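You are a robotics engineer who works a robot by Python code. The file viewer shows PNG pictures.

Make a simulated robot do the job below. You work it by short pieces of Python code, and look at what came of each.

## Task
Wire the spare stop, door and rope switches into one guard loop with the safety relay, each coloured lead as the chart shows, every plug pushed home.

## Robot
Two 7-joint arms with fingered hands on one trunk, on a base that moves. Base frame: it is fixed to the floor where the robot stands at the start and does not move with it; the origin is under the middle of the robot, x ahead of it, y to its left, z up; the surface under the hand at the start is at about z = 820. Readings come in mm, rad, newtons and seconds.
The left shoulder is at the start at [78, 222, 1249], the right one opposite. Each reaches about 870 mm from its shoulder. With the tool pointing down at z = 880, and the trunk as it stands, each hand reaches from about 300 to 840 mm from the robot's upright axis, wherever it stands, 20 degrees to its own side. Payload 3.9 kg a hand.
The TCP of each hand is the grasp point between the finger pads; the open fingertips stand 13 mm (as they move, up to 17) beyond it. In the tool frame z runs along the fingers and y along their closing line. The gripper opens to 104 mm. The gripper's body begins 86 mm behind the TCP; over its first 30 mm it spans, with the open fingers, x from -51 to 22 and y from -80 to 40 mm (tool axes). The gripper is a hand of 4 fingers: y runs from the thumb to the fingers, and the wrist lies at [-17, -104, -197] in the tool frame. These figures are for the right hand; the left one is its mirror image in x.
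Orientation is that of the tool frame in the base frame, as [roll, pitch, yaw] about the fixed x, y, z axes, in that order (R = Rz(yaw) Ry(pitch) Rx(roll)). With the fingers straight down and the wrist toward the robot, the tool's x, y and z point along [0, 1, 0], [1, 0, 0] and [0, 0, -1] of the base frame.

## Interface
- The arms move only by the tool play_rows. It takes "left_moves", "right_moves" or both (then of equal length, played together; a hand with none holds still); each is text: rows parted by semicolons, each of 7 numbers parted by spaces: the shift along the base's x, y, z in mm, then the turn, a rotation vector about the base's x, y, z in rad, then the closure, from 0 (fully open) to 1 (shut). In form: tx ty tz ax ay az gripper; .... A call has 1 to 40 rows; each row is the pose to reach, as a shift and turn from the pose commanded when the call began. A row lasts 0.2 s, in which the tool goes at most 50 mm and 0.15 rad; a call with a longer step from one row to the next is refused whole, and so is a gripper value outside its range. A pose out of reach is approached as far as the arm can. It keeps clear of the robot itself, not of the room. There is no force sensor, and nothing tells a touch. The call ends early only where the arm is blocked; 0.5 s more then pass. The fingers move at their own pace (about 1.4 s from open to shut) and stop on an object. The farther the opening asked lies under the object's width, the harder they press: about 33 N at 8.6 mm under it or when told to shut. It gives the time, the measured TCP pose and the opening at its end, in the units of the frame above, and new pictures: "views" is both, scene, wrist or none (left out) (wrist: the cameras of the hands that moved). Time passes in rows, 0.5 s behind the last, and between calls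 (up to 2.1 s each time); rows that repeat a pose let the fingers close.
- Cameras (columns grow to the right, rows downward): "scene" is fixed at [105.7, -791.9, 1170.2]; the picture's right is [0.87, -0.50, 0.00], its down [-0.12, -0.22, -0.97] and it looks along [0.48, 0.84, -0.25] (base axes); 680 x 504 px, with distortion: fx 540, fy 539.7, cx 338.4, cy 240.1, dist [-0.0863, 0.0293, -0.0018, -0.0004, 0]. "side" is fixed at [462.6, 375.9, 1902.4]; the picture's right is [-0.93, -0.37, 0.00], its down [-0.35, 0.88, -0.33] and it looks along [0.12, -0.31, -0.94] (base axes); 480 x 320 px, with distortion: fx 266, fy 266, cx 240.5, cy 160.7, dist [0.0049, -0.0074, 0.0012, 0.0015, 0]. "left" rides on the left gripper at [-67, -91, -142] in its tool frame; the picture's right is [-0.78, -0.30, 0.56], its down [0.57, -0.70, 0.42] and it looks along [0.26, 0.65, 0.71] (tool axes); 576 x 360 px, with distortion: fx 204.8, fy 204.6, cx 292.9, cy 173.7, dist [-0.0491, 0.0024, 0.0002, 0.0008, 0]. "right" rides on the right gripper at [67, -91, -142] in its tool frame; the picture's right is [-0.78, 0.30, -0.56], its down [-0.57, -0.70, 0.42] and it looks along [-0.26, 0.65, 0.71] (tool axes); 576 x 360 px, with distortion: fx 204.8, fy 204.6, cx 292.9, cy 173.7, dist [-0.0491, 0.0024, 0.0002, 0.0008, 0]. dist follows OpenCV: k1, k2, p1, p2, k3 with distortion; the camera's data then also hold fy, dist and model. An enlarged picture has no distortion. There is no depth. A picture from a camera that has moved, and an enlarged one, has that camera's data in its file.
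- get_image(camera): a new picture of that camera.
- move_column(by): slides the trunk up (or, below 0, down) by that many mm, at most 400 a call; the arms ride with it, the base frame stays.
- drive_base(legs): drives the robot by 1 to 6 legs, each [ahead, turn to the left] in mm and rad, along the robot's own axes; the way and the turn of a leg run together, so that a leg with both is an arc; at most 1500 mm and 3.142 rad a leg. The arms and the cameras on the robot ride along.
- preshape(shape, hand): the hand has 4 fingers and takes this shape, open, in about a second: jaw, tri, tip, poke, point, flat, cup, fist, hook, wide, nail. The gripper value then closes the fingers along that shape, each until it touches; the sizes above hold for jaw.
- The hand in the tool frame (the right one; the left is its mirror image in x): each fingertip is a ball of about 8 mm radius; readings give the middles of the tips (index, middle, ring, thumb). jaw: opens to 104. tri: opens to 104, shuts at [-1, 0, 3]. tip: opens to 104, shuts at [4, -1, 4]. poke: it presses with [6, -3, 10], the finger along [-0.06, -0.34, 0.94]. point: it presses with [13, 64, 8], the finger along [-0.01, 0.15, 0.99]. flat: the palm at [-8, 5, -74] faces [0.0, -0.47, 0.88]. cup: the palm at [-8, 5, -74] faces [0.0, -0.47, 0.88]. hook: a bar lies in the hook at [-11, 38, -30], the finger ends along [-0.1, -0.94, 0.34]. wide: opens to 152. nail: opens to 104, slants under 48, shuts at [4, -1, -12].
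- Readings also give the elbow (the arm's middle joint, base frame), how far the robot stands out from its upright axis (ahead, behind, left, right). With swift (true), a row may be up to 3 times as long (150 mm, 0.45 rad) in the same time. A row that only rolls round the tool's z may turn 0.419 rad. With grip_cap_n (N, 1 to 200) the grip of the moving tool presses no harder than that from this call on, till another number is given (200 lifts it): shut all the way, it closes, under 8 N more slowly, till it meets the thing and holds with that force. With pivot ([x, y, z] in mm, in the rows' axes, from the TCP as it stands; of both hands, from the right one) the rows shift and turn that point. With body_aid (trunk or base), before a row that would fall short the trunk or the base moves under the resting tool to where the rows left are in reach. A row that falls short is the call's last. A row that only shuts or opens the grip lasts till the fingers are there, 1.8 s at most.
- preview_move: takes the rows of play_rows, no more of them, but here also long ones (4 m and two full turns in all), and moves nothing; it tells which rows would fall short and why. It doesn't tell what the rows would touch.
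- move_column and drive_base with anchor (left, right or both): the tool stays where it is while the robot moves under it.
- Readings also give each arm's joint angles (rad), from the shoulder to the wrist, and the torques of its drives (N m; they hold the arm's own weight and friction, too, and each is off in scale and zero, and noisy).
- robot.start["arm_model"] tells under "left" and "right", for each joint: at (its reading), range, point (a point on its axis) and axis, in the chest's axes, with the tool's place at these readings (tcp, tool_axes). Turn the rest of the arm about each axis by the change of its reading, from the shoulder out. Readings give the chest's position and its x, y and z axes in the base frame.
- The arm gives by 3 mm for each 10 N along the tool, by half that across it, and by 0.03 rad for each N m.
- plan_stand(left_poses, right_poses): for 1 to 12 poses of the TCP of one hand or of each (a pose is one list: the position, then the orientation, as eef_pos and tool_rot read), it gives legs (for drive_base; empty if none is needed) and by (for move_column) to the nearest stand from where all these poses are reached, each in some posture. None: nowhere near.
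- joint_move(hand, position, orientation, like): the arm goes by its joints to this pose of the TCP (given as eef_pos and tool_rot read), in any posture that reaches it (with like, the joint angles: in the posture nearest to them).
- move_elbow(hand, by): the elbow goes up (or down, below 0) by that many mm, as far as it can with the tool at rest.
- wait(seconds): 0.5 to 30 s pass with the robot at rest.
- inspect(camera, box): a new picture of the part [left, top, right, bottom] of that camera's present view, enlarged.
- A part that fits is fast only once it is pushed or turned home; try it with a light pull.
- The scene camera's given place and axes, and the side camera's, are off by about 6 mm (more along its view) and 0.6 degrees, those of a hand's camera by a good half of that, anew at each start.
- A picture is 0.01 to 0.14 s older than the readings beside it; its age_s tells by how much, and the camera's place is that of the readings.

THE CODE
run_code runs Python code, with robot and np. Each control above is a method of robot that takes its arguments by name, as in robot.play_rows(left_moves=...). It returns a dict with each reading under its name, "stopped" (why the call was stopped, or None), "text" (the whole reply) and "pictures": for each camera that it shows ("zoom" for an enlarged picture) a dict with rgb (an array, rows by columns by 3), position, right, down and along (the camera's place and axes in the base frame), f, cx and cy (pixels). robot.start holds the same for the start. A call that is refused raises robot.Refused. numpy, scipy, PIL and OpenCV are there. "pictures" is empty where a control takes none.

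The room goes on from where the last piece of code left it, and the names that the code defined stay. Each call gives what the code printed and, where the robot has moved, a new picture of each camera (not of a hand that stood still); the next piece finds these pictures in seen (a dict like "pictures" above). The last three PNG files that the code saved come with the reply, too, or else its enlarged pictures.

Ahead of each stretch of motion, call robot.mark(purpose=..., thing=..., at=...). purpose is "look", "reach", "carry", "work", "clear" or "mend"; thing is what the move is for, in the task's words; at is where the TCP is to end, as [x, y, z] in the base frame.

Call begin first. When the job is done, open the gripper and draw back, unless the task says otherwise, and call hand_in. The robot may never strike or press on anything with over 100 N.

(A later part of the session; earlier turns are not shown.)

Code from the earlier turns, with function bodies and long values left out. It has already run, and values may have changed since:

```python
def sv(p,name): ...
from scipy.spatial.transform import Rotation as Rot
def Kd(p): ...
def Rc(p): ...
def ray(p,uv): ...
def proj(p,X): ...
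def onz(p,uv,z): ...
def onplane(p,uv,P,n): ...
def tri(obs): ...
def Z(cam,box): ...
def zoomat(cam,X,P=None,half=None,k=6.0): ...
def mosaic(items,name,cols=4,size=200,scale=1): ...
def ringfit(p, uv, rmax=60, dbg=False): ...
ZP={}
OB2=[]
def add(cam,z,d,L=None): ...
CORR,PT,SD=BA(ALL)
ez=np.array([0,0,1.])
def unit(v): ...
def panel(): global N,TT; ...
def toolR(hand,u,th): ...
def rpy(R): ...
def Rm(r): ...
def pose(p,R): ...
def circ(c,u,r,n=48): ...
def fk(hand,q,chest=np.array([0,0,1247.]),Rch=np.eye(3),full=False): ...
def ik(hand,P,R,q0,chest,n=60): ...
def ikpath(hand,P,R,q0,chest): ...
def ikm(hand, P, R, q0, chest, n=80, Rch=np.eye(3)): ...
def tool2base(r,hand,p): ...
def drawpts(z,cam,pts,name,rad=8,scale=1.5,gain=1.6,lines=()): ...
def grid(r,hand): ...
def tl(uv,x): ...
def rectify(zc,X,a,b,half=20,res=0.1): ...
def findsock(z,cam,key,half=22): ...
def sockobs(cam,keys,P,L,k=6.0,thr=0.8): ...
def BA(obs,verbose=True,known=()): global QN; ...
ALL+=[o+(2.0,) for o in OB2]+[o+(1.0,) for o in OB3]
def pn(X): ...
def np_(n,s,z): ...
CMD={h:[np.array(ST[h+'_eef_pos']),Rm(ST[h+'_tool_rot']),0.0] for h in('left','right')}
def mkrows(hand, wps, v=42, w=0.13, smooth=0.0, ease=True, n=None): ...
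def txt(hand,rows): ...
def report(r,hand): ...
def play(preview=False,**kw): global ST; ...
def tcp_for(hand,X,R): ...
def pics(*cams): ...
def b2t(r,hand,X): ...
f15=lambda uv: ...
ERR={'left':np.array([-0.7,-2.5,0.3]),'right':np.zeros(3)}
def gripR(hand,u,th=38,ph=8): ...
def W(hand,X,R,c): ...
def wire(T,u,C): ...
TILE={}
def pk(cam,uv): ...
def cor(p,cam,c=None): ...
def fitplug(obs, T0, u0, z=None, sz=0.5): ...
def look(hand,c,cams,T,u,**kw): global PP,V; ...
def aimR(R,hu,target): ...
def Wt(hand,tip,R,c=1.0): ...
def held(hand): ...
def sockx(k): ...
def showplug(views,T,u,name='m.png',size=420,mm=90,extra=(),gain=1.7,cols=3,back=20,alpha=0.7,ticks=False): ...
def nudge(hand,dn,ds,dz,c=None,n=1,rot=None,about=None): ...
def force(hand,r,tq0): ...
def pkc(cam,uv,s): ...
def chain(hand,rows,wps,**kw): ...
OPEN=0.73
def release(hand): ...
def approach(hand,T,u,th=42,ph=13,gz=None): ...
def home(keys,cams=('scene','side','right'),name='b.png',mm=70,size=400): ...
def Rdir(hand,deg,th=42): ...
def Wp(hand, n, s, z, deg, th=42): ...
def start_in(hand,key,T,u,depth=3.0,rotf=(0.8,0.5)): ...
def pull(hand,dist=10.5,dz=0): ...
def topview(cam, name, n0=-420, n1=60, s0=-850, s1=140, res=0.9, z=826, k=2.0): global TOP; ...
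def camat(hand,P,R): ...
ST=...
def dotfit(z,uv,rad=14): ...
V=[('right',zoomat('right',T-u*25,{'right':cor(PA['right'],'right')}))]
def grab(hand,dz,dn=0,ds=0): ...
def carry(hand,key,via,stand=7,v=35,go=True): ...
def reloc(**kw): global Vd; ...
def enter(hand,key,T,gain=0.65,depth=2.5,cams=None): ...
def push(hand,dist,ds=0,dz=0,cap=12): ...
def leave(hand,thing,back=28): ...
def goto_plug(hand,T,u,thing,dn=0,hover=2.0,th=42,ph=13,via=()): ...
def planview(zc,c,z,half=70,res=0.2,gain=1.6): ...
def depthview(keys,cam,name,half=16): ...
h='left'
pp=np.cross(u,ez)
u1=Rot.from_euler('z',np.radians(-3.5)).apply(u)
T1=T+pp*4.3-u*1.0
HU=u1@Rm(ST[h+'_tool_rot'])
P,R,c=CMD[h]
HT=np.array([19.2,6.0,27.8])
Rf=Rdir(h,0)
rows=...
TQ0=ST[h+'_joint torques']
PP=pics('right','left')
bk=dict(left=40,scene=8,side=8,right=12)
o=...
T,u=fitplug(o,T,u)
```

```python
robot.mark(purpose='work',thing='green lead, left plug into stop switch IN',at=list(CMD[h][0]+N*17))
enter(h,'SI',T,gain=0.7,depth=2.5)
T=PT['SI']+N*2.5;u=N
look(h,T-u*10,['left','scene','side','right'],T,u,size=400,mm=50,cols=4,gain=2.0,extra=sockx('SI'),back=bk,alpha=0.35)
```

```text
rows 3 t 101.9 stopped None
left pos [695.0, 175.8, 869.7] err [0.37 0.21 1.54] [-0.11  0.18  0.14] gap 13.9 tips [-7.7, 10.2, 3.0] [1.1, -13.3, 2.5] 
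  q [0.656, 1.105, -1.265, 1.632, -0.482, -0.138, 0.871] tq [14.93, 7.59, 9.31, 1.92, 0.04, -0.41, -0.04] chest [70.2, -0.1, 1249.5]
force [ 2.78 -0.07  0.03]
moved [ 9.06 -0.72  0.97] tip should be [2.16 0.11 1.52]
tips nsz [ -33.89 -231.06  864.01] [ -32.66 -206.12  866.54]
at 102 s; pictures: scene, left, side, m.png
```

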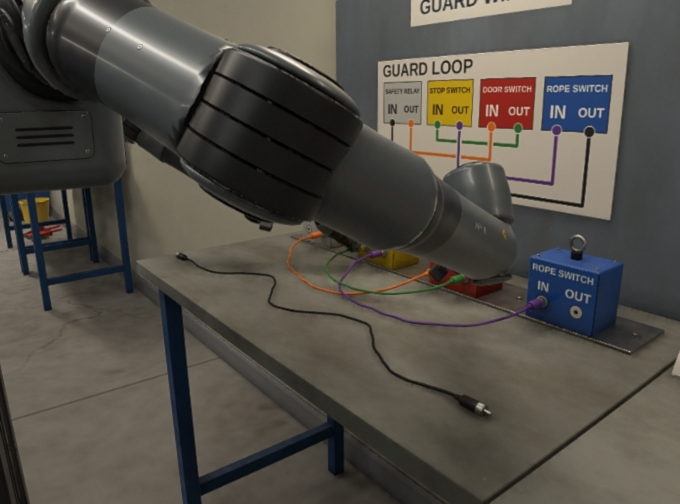

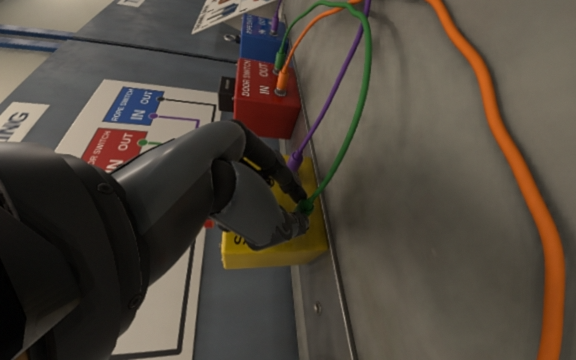

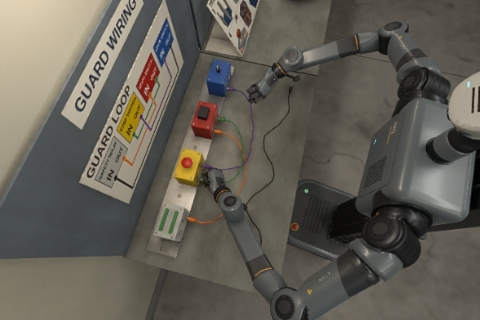

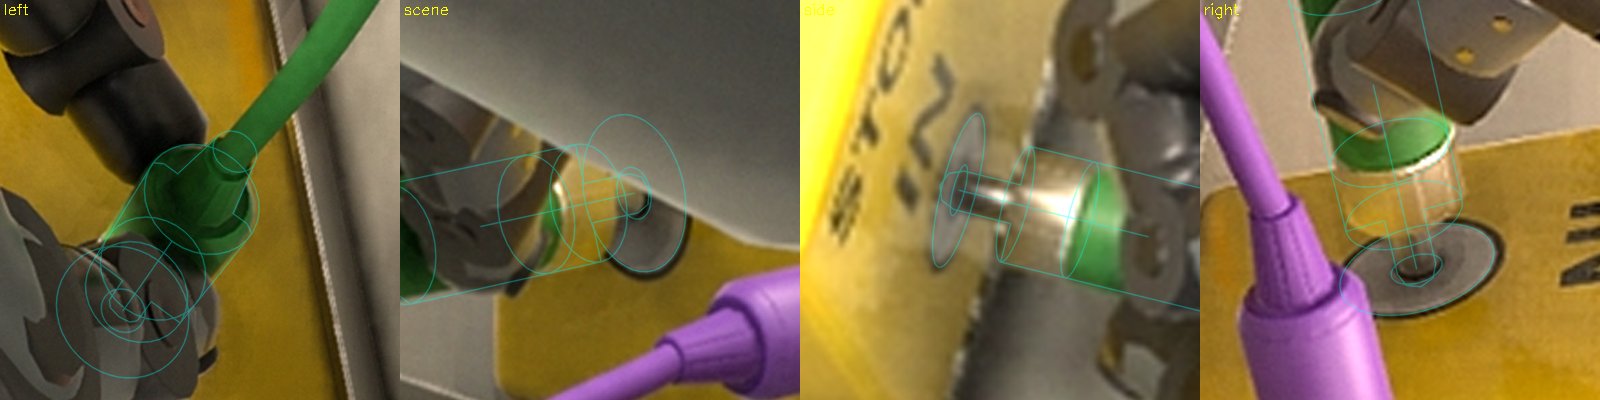

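```python
push(h,17.5,-0.2,-0.7)
T=PT['SI']+N*10;u=N;bh=dict(left=40,scene=25,side=20,right=22)
look(h,T-u*25,['left','side','right'],T,u,size=480,mm=60,cols=3,gain=2.0,back=bh,alpha=0.35,extra=sockx('SI')[1:2])
```

```text
rows 5 t 103.4 stopped None
left pos [709.8, 175.0, 871.5] err [-2.19 -2.77  4.04] [-0.05  0.08  0.14] gap 12.7 tips [-7.1, 5.2, 0.9] [1.2, -7.1, -0.3] 
  q [0.693, 1.075, -1.278, 1.574, -0.461, -0.112, 0.866] tq [13.48, 8.39, 7.63, -0.05, 0.2, -0.77, -0.07] chest [68.9, 0.1, 1248.3]
force [ 5.55  0.73 -4.55]
tips nsz [ -21.31 -228.92  867.01] [ -18.63 -214.96  871.43]
at 103 s; pictures: scene, left, side, m.png
```

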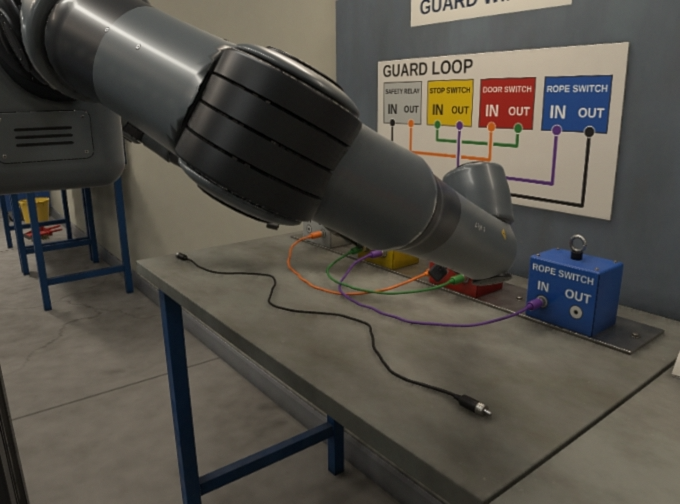

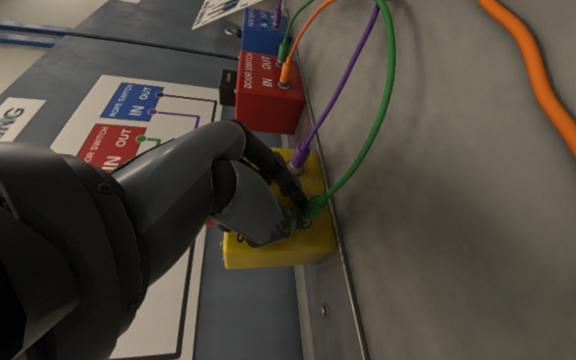

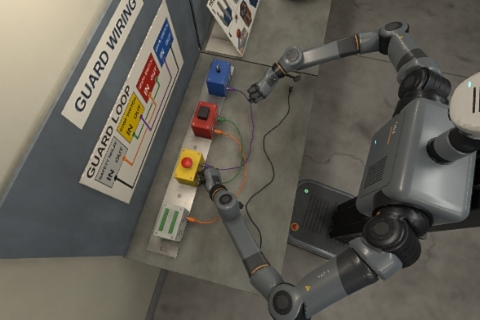

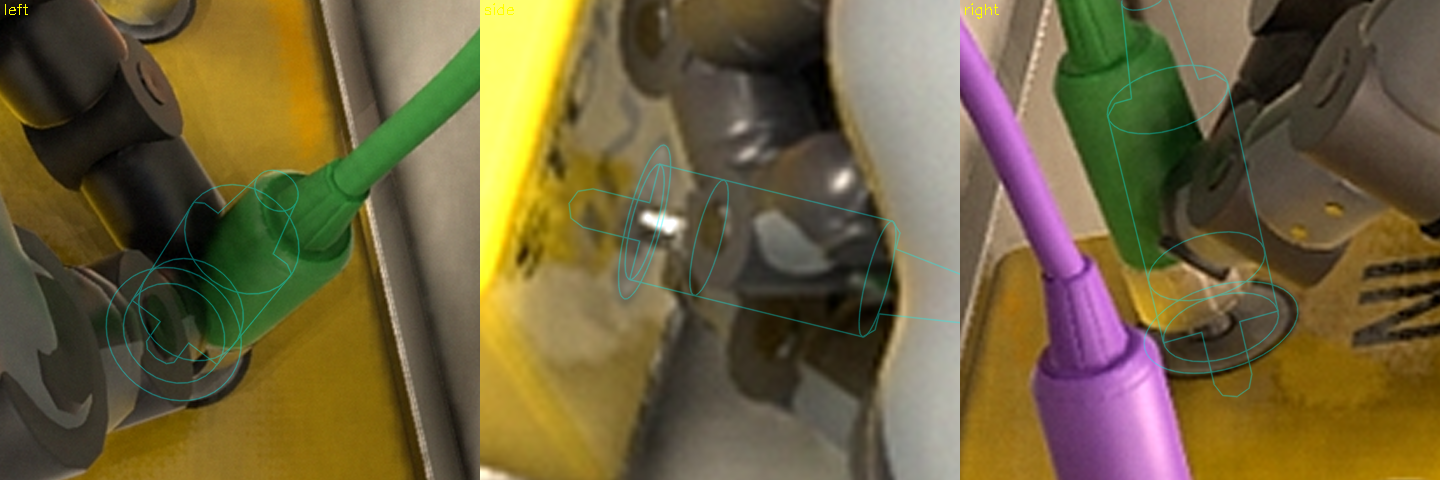

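```python
P,R,c=CMD[h]
robot.mark(purpose='mend',thing='green lead, left plug',at=list(P-N*12-ez*5))
r=play(left=[(P-N*2.5+ez*2,R,1.0),(P-N*2.5+ez*2,R,OPEN)],grip_cap_n=8)
T=PT['SI']+N*4.5;u=unit(N+ez*0.12)
look(h,T-u*25,['left','scene','side','right'],T,u,size=560,mm=75,cols=2,gain=2.0,back=dict(left=35,scene=28,side=22,right=28),alpha=0.3,extra=sockx('SI')[1:2]);Vd=dict(V)
```

```text
rows 2 t 104.5 stopped None
left pos [711.3, 177.4, 871.3] err [ 1.79 -0.03  1.84] [-0.08  0.13  0.25] gap 29.1 tips [-9.0, 20.2, 4.1] [0.6, -22.6, 3.4] 
  q [0.688, 1.077, -1.272, 1.574, -0.461, -0.11, 0.864] tq [13.9, 6.79, 8.77, 2.49, 0.04, -0.06, 0.03] chest [70.1, -0.2, 1250.2]
tips nsz [ -15.65 -241.66  865.45] [ -17.99 -197.86  865.75]
at 105 s; pictures: scene, left, side, m.png
```

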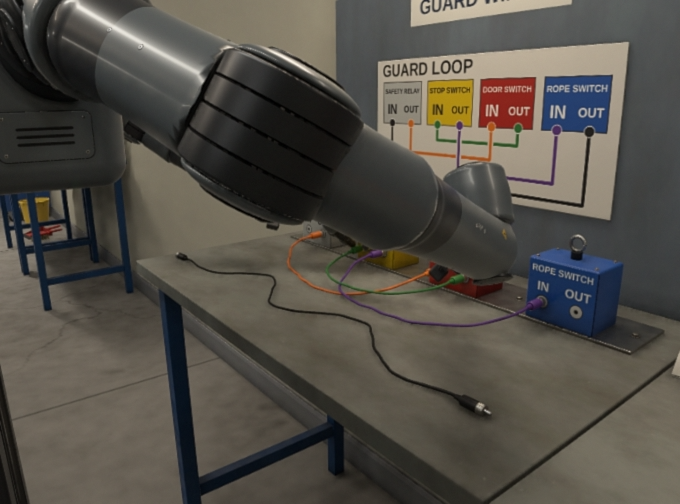

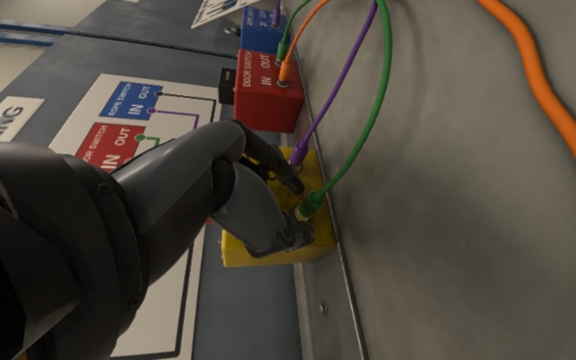

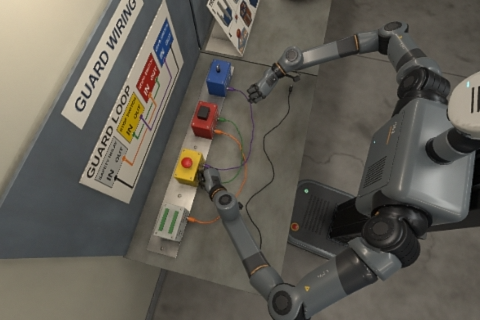

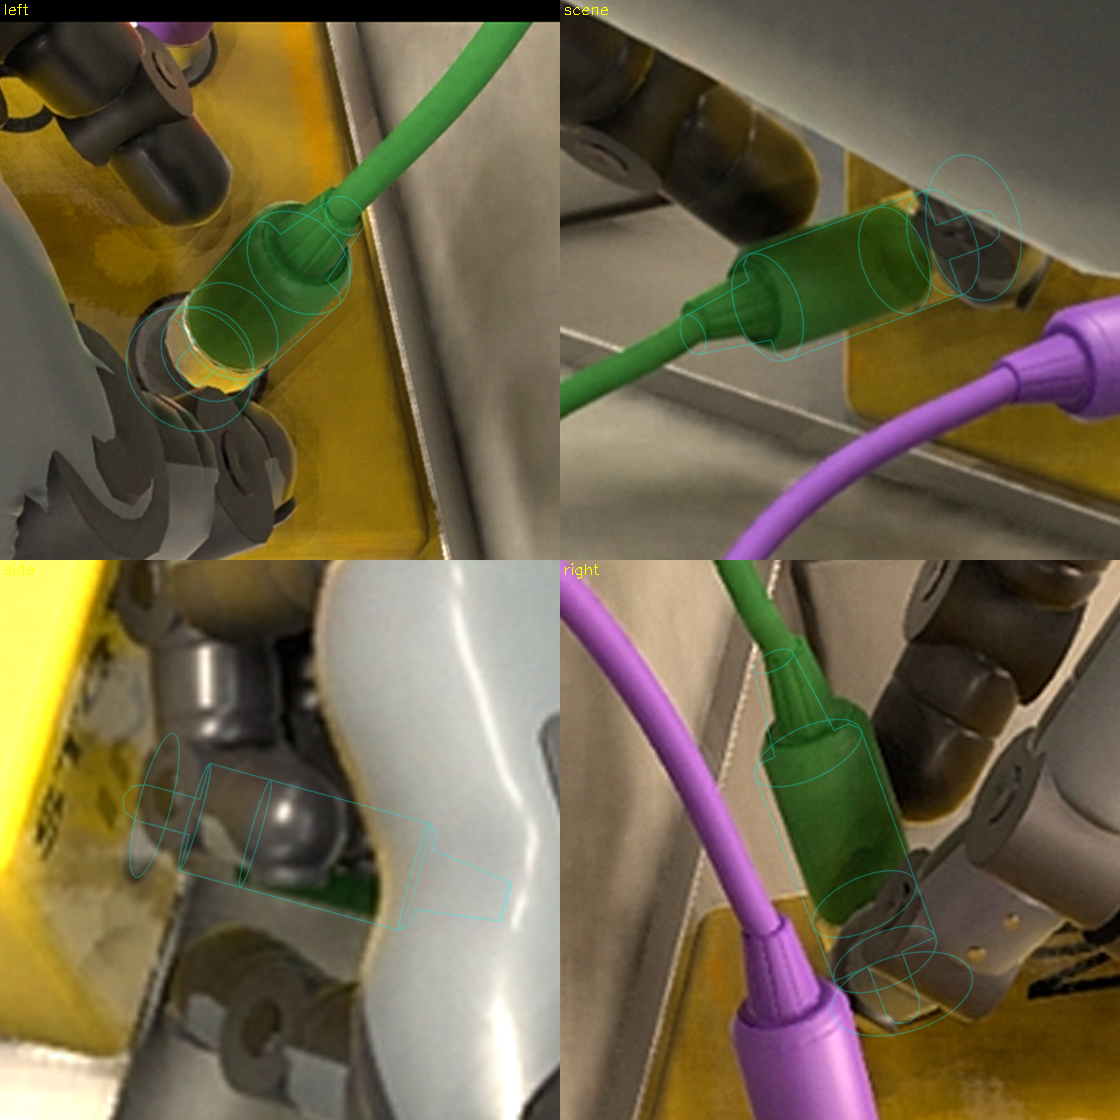

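```python
P,R,c=CMD[h];p=P-N*13.5-ez*8.6+TT*1.0
r=play(left=[(P-N*9-ez*2+TT,R,OPEN),(p,R,OPEN),(p,R,1.0)],grip_cap_n=8);print(force(h,ST,TQ0))
u=unit(N+ez*0.096)
look(h,T-u*25,['left','scene','side','right'],T,u,size=400,mm=70,cols=4,gain=2.0,back=dict(left=35,scene=28,side=22,right=28),alpha=0.3,extra=sockx('SI')[1:2])
```

```text
rows 3 t 107.3 stopped None
left pos [698.9, 177.2, 861.4] err [2.9  0.62 0.54] [-0.08  0.13  0.25] gap 13.3 tips [-8.2, 11.1, 4.5] [0.2, -13.3, 1.4] 
  q [0.634, 1.079, -1.243, 1.602, -0.489, -0.127, 0.855] tq [14.01, 7.06, 8.71, 3.0, -0.1, 0.14, 0.04] chest [70.4, 0.1, 1250.2]
[-1.17  0.16  1.22]
tips nsz [ -28.99 -231.16  854.4 ] [ -30.01 -205.51  858.48]
at 107 s; pictures: scene, left, side, m.png
```

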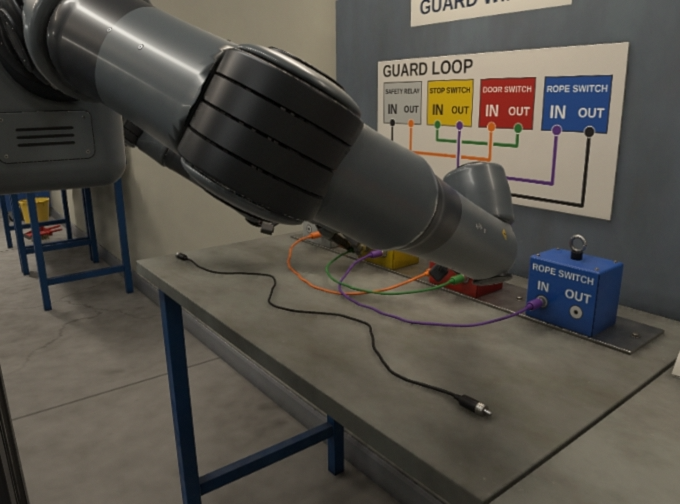

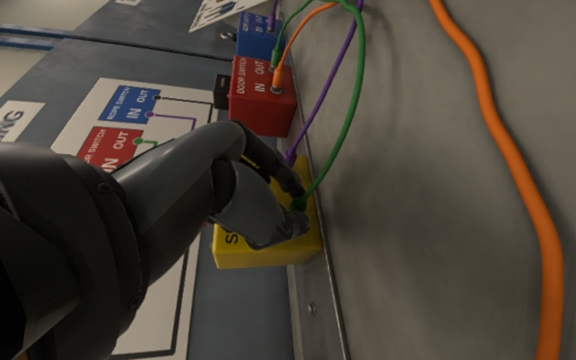

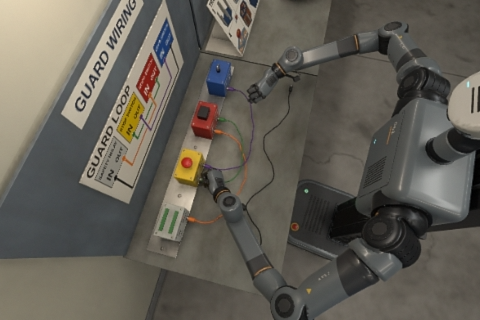

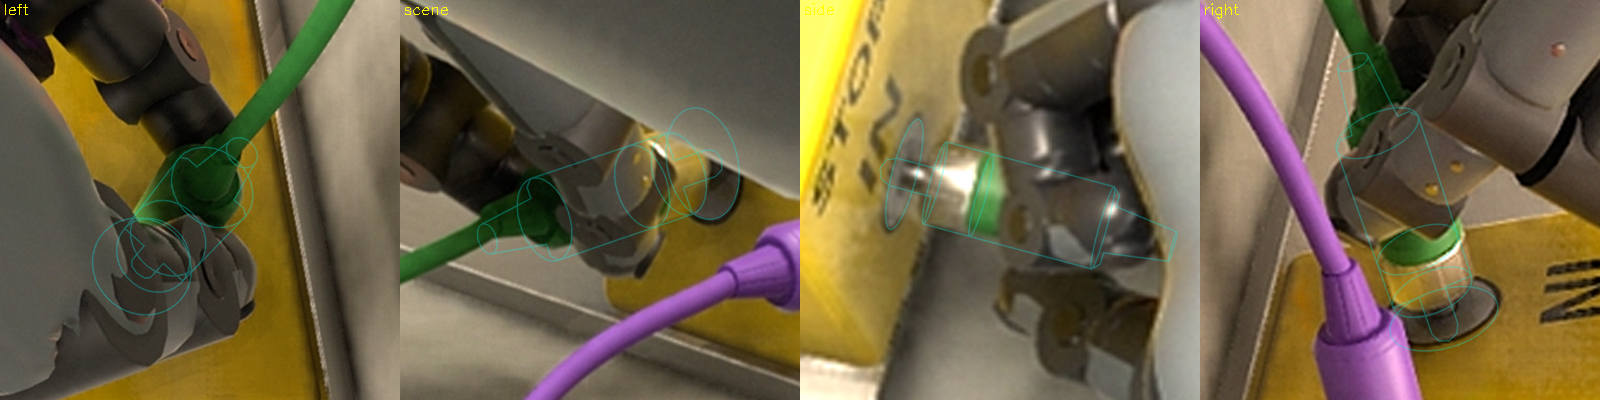

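```python
robot.mark(purpose='work',thing='green lead, left plug into stop switch IN',at=list(CMD[h][0]+N*7))
push(h,15,-0.3,1.2)
T=PT['SI']+N*10;u=N
look(h,T-u*25,['left','side','right'],T,u,size=480,mm=60,cols=3,gain=2.0,back=bh,alpha=0.35,extra=sockx('SI')[1:2])
```

```text
rows 5 t 108.6 stopped None
left pos [706.4, 176.9, 859.0] err [-4.51 -1.43 -3.06] [-0.1   0.57 -0.11] gap 13.1 tips [-8.7, 8.2, 3.2] [0.3, -11.8, 1.9] 
  q [0.654, 1.054, -1.25, 1.555, -0.475, -0.101, 0.85] tq [18.88, 8.62, 13.07, 0.19, 0.02, -1.51, -0.29] chest [68.9, -0.7, 1249.2]
force [11.28 -1.07  1.5 ]
tips nsz [ -23.53 -229.81  852.22] [ -21.86 -208.24  856.01]
at 109 s; pictures: scene, left, side, m.png
```

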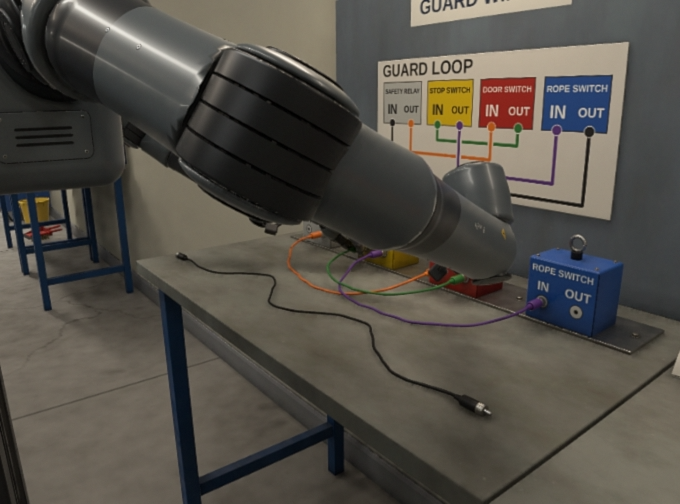

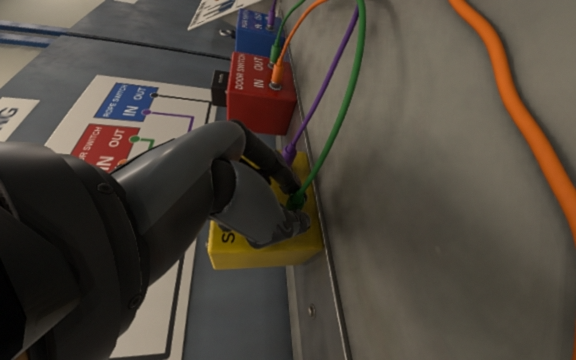

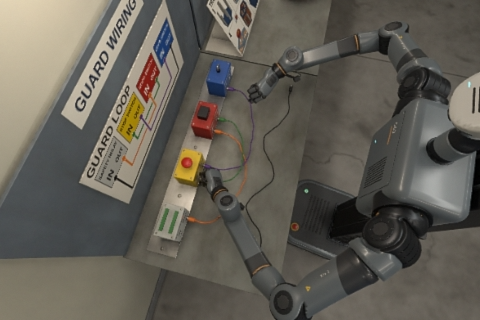

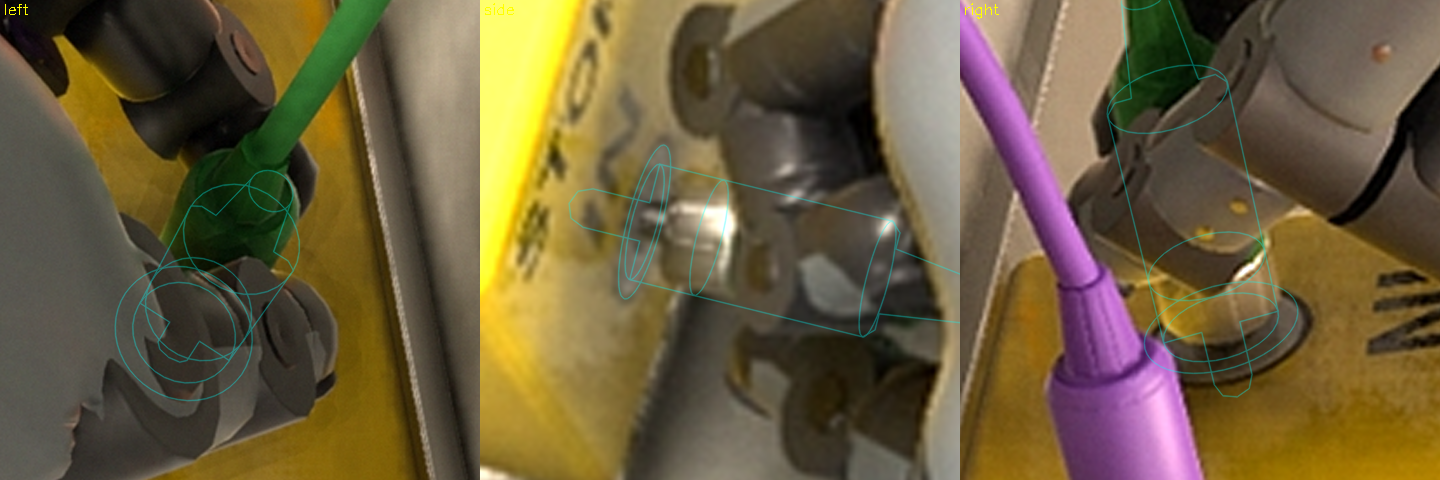

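```python
P,R,c=CMD[h];p=P-N*6.5-ez*2
robot.mark(purpose='mend',thing='green lead, left plug',at=list(p-N*5+ez*5))
r=play(left=[(p,R,1.0),(p,R,OPEN),(p-N*5+ez*4.5,R,OPEN)],grip_cap_n=8)
T=PT['SI']+N*6;u=N
look(h,T-u*25,['left','scene','side','right'],T,u,size=560,mm=75,cols=2,gain=2.0,back=dict(left=35,scene=28,side=22,right=28),alpha=0.3,extra=sockx('SI')[1:2]);Vd=dict(V)
```

```text
rows 3 t 110.6 stopped None
left pos [700.6, 177.1, 863.0] err [ 1.09  0.34 -1.56] [-0.04  0.15  0.12] gap 27.6 tips [-8.8, 21.6, 3.6] [-0.7, -23.1, 2.6] 
  q [0.644, 1.082, -1.248, 1.6, -0.476, -0.124, 0.852] tq [14.23, 6.98, 8.6, 2.29, 0.0, 0.07, 0.02] chest [71.3, -1.4, 1248.2]
tips nsz [ -26.24 -241.82  857.85] [ -30.15 -196.55  857.15]
at 111 s; pictures: scene, left, side, m.png
```

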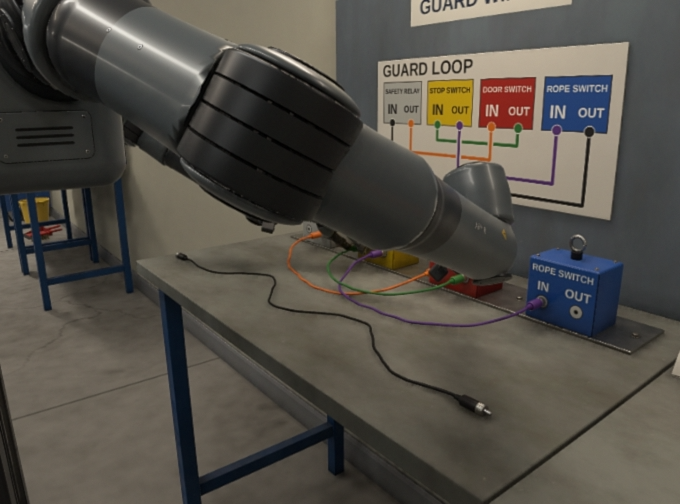

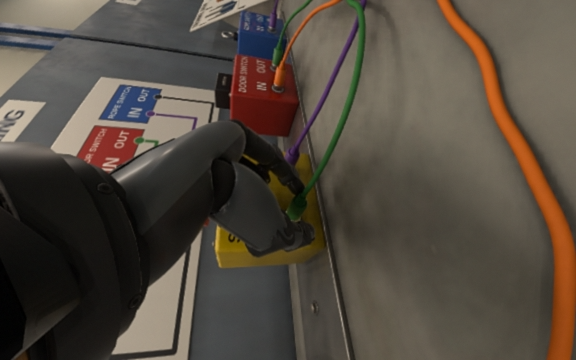

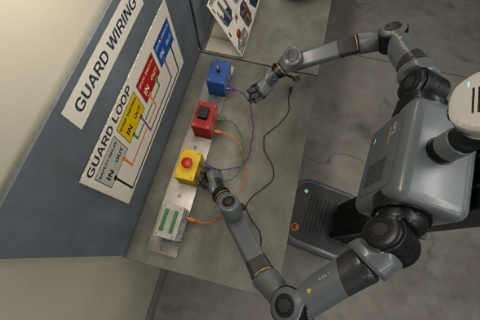

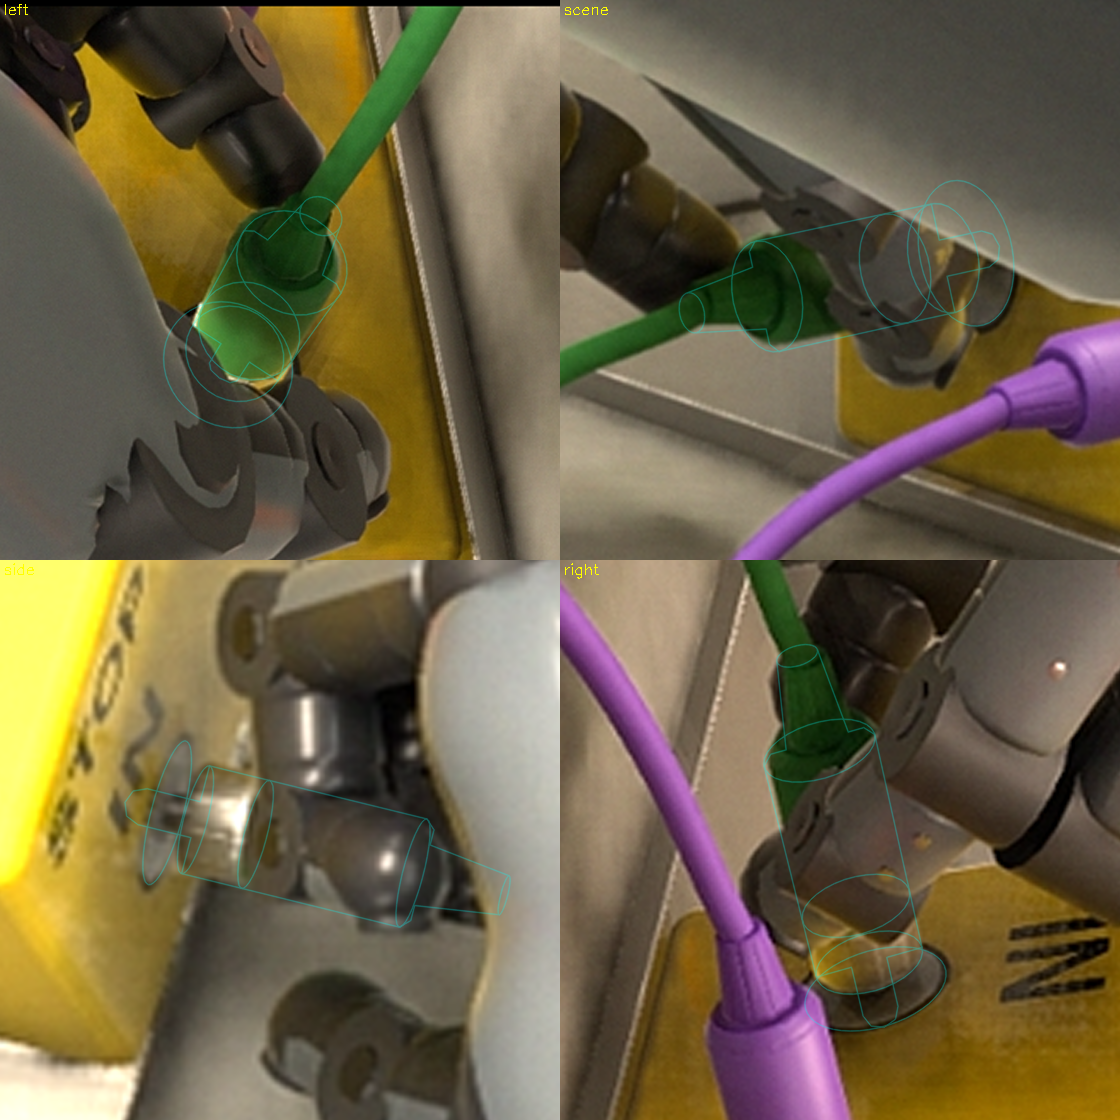

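```python
o=[pkc('left',(314,208),0.5),pkc('left',(288,250),12),pkc('scene',(694,303),0.5),pkc('right',(800,655),0.5),pkc('side',(198,818),44),(cor(Vd['right'],'right'),proj(cor(Vd['right'],'right'),PT['SI'])[0],48),(cor(Vd['side'],'side'),proj(cor(Vd['side'],'side'),PT['SI'])[0],48)]
T,u=fitplug(o,T,u);print(pn(T)-pn(PT['SI']),np.degrees(u@TT),np.degrees(u[2]))
Xi,e=tri([pkc('left',(275,160),0)[:2],pkc('scene',(905,340),0)[:2],pkc('right',(795,895),0)[:2]]);print('index ball',pn(Xi),e,b2t(ST,h,Xi))
Xt,e=tri([pkc('left',(335,445),0)[:2],pkc('side',(318,1025),0)[:2],pkc('scene',(690,262),0)[:2],pkc('right',(828,700),0)[:2]]);print('thumb ball',pn(Xt),e,b2t(ST,h,Xt))
ex=[]
for X in (Xi,Xt):
    for a in (N,TT,ez): ex.append(circ(X,a,6.8))
showplug(V,T,u,size=560,mm=75,cols=2,gain=2.4,back=dict(left=35,scene=28,side=22,right=28),alpha=0.3,extra=ex)
```

```text
fit res mm [0.2, 0.18, 0.49, 0.38, 0.13, 0.14, 0.27]
[ 5.76 -0.04 -0.04] 0.8882075854753088 -1.1068503539285932
index ball [ -26.75 -239.89  858.27] [0.3, 0.6, 0.4] [-8.41 19.69  2.99]
thumb ball [ -28.92 -196.83  858.37] [1.7, 1.1, 1.4, 0.5] [  0.9 -22.4   2.5]
at 111 s; pictures: m.png
```

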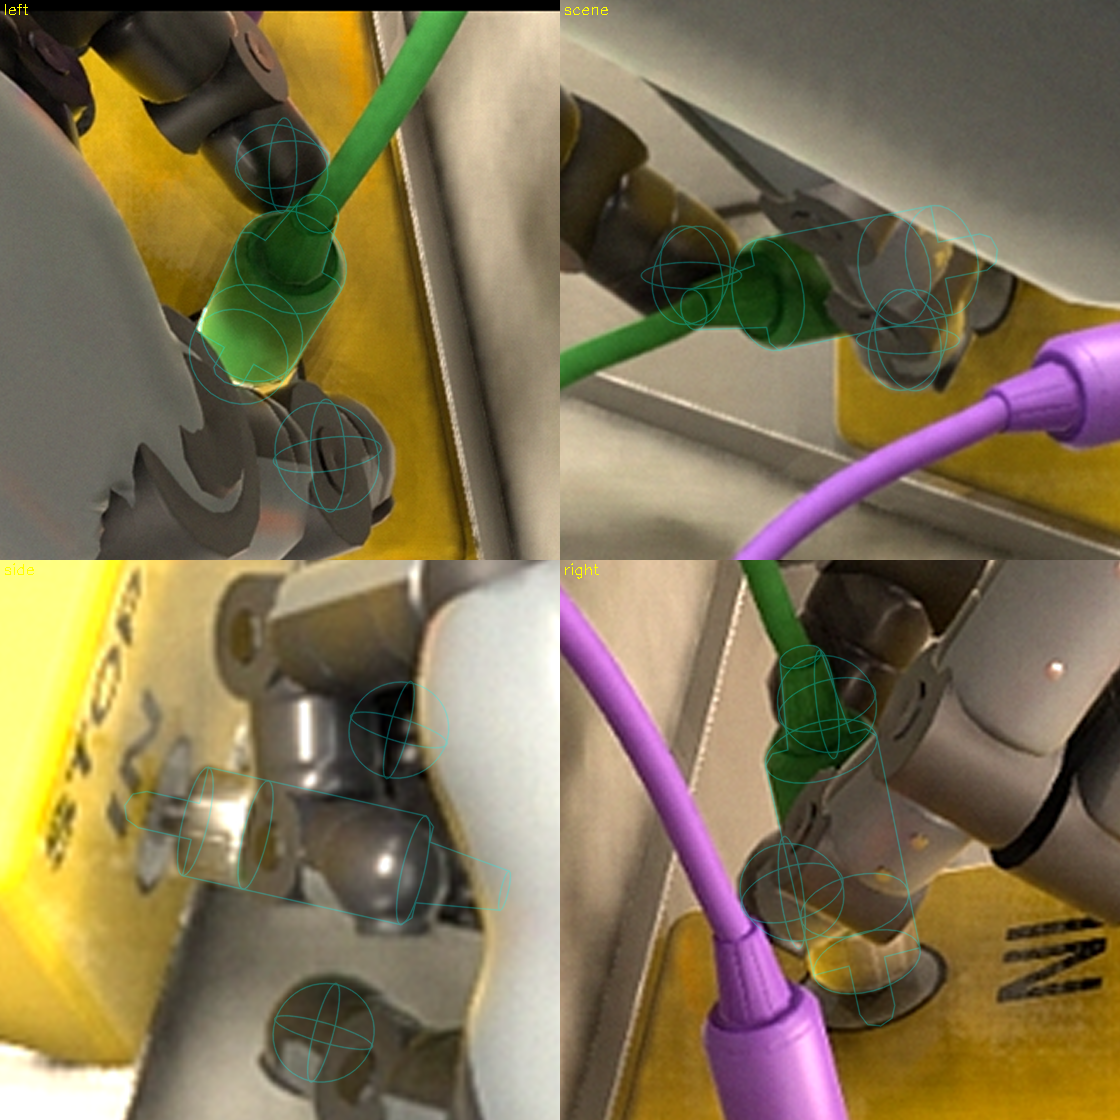

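```python
G=(Xi+Xt)/2
r1=nudge(h,-0.8,-1.2,3.6,rot=N*-0.085,about=G)[-1]
r=play(left=[r1,(r1[0],r1[1],1.0)],grip_cap_n=9);TQ0=ST[h+'_joint torques']
look(h,T-u*25,['left','scene','side','right'],T,u,size=400,mm=70,cols=4,gain=2.2,back=dict(left=35,scene=28,side=22,right=28),alpha=0.3,extra=sockx('SI')[1:2])
```

```text
rows 2 t 112.2 stopped None
left pos [700.5, 177.7, 868.1] err [ 1.69  1.71 -0.09] [ 0.16 -0.03  0.21] gap 11.1 tips [-8.3, 10.4, 3.6] [1.4, -13.3, 2.8] 
  q [0.51, 1.033, -1.073, 1.578, -0.525, -0.047, 0.838] tq [12.8, 6.67, 8.72, 3.42, -0.03, 0.18, 0.02] chest [71.4, -1.2, 1248.2]
tips nsz [ -28.13 -230.74  862.6 ] [ -26.54 -205.2   863.85]
at 112 s; pictures: scene, left, side, m.png
```

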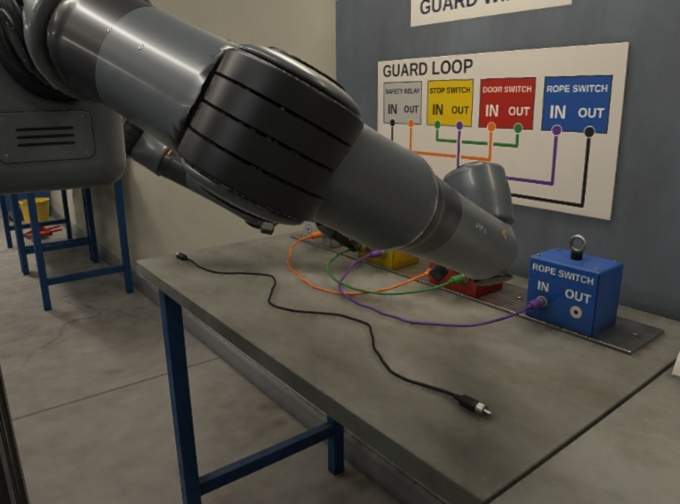

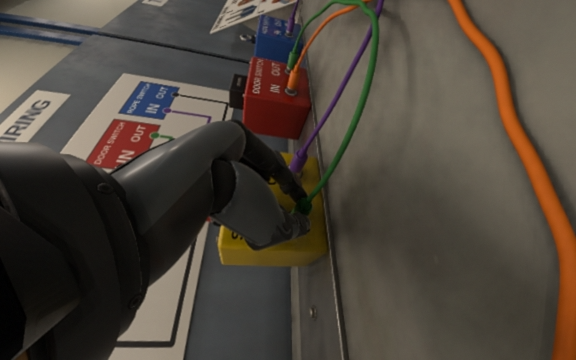

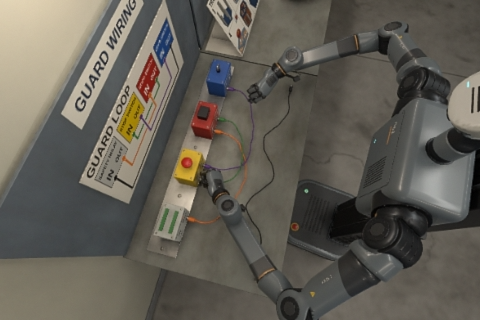

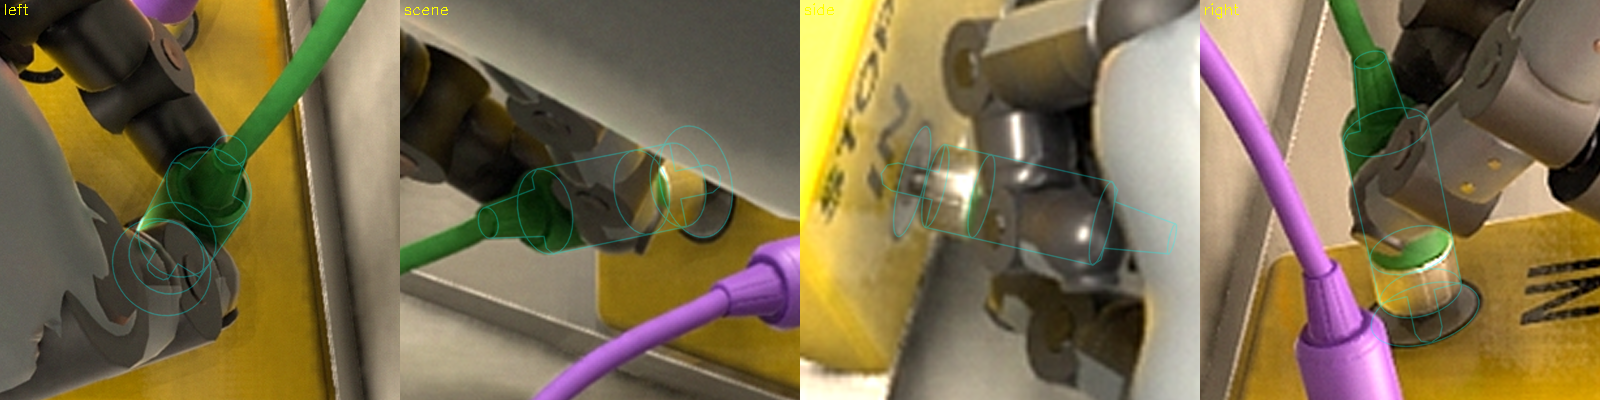

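```python
robot.mark(purpose='work',thing='green lead, left plug into stop switch IN',at=list(CMD[h][0]+N*6))
P,R,c=CMD[h];p=P-ez*1.3-TT*0.5
r=play(left=[(p+N*a,R,1.0) for a in (0.5,2,4.5,7,9.5,11.5)],grip_cap_n=15);print(force(h,ST,TQ0))
T=PT['SI']+N*10;u=N
look(h,T-u*25,['left','scene','side','right'],T,u,size=400,mm=60,cols=4,gain=2.2,back=dict(left=35,scene=28,side=20,right=22),alpha=0.3,extra=sockx('SI')[1:2])
```

```text
rows 6 t 113.7 stopped None
left pos [705.6, 174.9, 868.2] err [-4.67 -2.16  1.31] [0.23 0.28 0.04] gap 8.6 tips [-7.4, 8.8, 3.6] [1.4, -13.3, 2.8] 
  q [0.532, 1.021, -1.089, 1.548, -0.513, -0.033, 0.838] tq [17.59, 8.45, 11.59, 1.4, 0.15, -1.31, -0.22] chest [68.7, -0.3, 1249.0]
[10.43 -0.53  0.54]
tips nsz [ -23.2  -232.4   862.88] [ -21.85 -208.66  863.97]
at 114 s; pictures: scene, left, side, m.png
```

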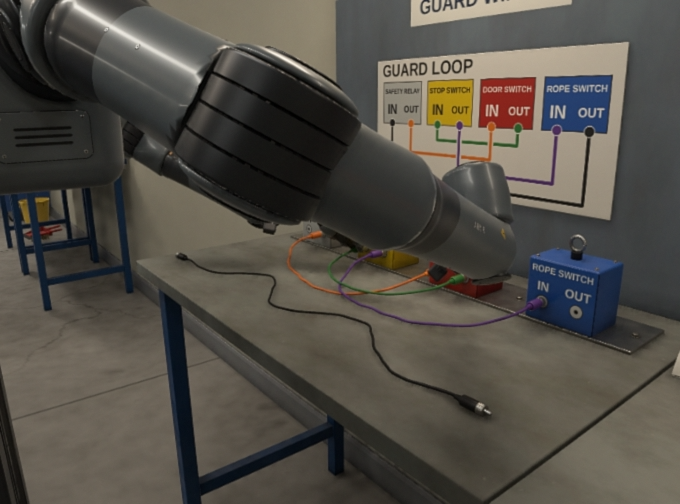

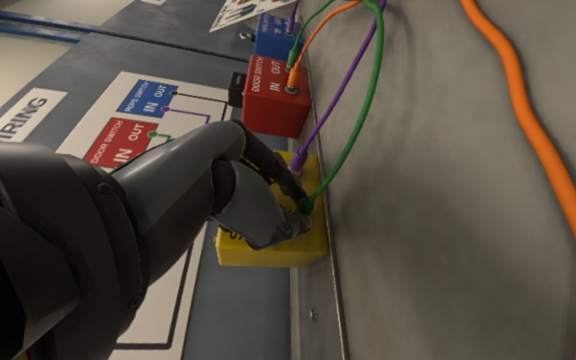

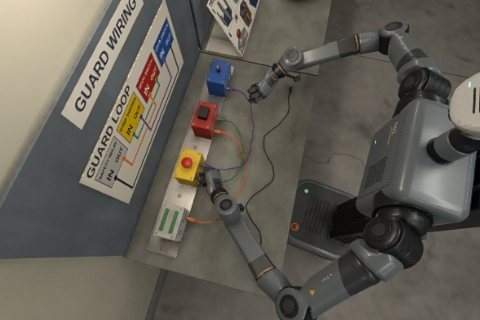

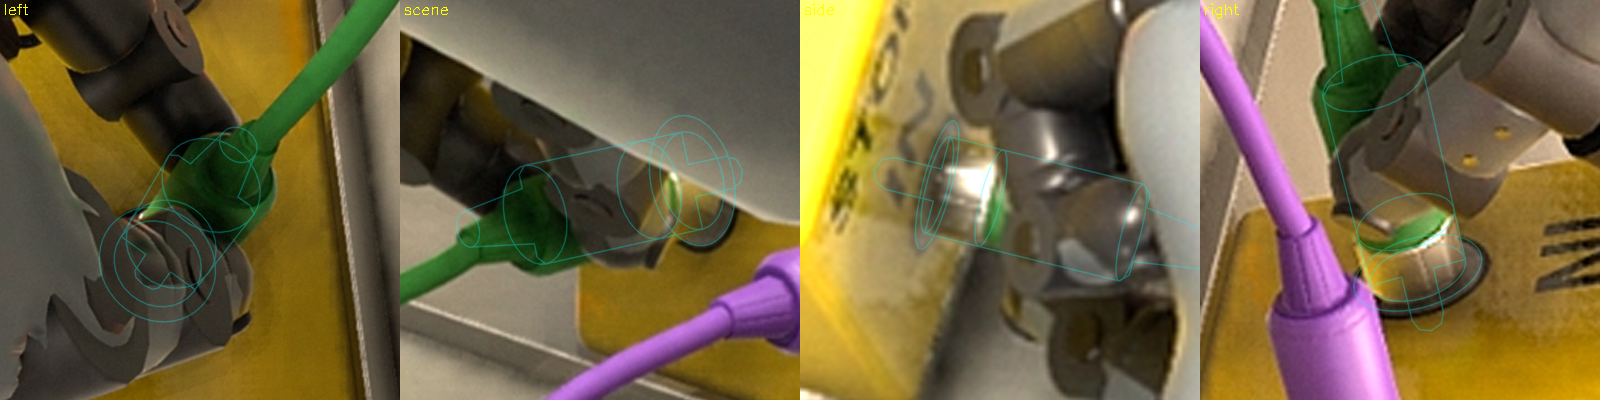

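```python
r=play(left=nudge(h,3.5,0.5,1.0,n=2),grip_cap_n=15);print(force(h,ST,TQ0))
look(h,T-u*25,['left','scene','side','right'],T,u,size=400,mm=60,cols=4,gain=2.2,back=dict(left=35,scene=28,side=20,right=22),alpha=0.3,extra=sockx('SI')[1:2])
depthview(['SI','SO','DI'],'side','a.png')
```

```text
rows 2 t 114.4 stopped None
left pos [706.3, 176.0, 868.6] err [-7.37 -2.03  0.71] [ 0.18  0.38 -0.13] gap 8.7 tips [-7.4, 8.8, 3.6] [0.1, -13.9, 1.8] 
  q [0.541, 1.023, -1.096, 1.545, -0.508, -0.028, 0.841] tq [19.43, 9.3, 13.26, 0.07, 0.22, -1.85, -0.34] chest [67.4, -0.4, 1249.6]
[14.63 -0.44  1.02]
tips nsz [ -22.4  -231.4   863.29] [ -22.7  -207.45  864.17]
at 114 s; pictures: scene, side, m.png, a.png
```

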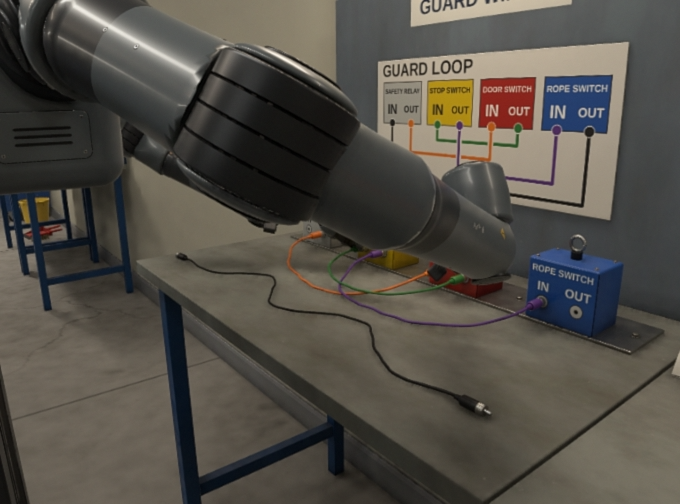

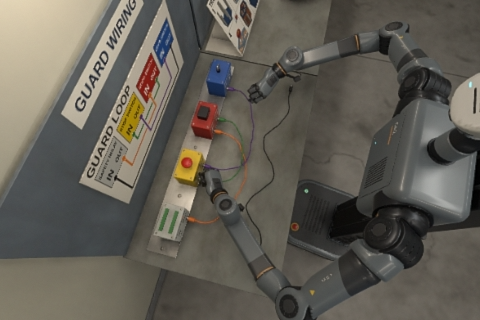

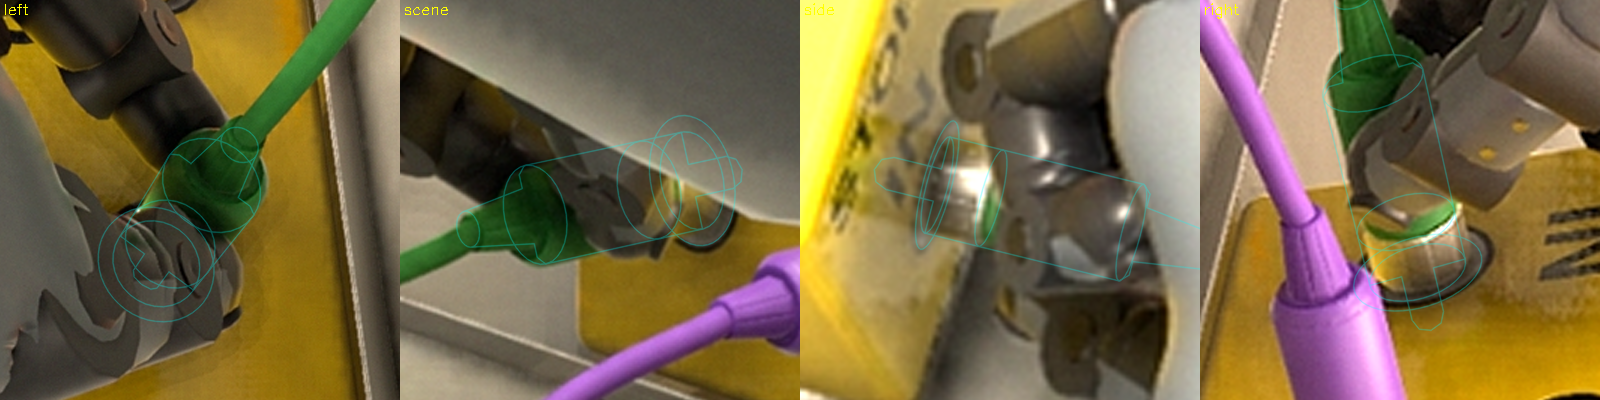

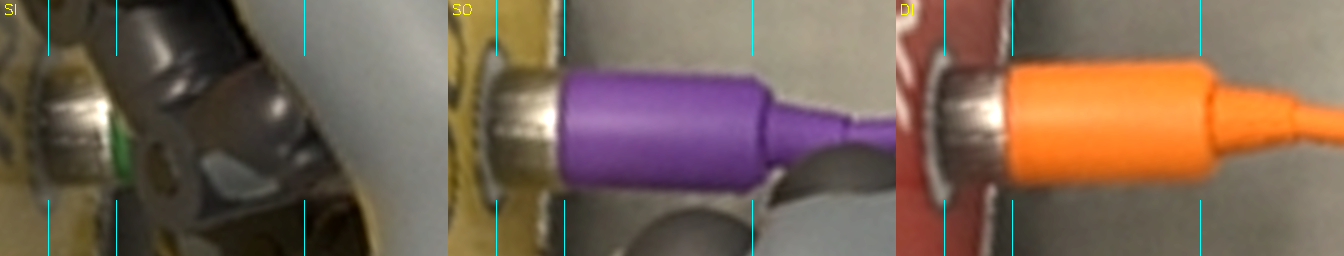

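```python
robot.mark(purpose='work',thing='green lead, left plug: light pull test',at=list(CMD[h][0]-N*12.5))
pull(h,12.5,dz=0.8)
depthview(['SI','SO','DI'],'side','a.png')
T=onz(cor(ZP['side','kL'],'side'),[o for o in OB2 if o[1]=='kLT'][0][3],828.6);E=onz(cor(ZP['side','kL'],'side'),[o for o in OB2 if o[1]=='kLE'][0][3],828.6);u=unit(T-E);print(pn(T),pn(E))
look(h,T-u*25,['scene','side'],T,u,size=480,mm=100,cols=3,gain=2.2,back=27,alpha=0.3);Vd=dict(V)
tile_keep=dict(TILE);topview('side','b.png',k=3);
```

```text
rows 2 t 115.3 stopped None
left pos [703.0, 176.7, 868.7] err [1.71 0.37 0.01] [ 0.27 -0.03  0.22] gap 9.4 tips [-8.0, 10.3, 4.2] [0.6, -13.7, 1.8] 
  q [0.517, 1.035, -1.077, 1.573, -0.517, -0.045, 0.834] tq [12.02, 6.34, 8.0, 4.21, -0.08, 0.56, 0.11] chest [71.1, -0.3, 1248.5]
force [-3.03  0.24  0.63]
[-312.92  102.38  828.6 ] [-406.54   97.49  828.6 ]
tips nsz [ -25.19 -231.9   862.89] [ -25.52 -206.35  864.62]
at 115 s; pictures: scene, side, a.png, m.png, b.png
```

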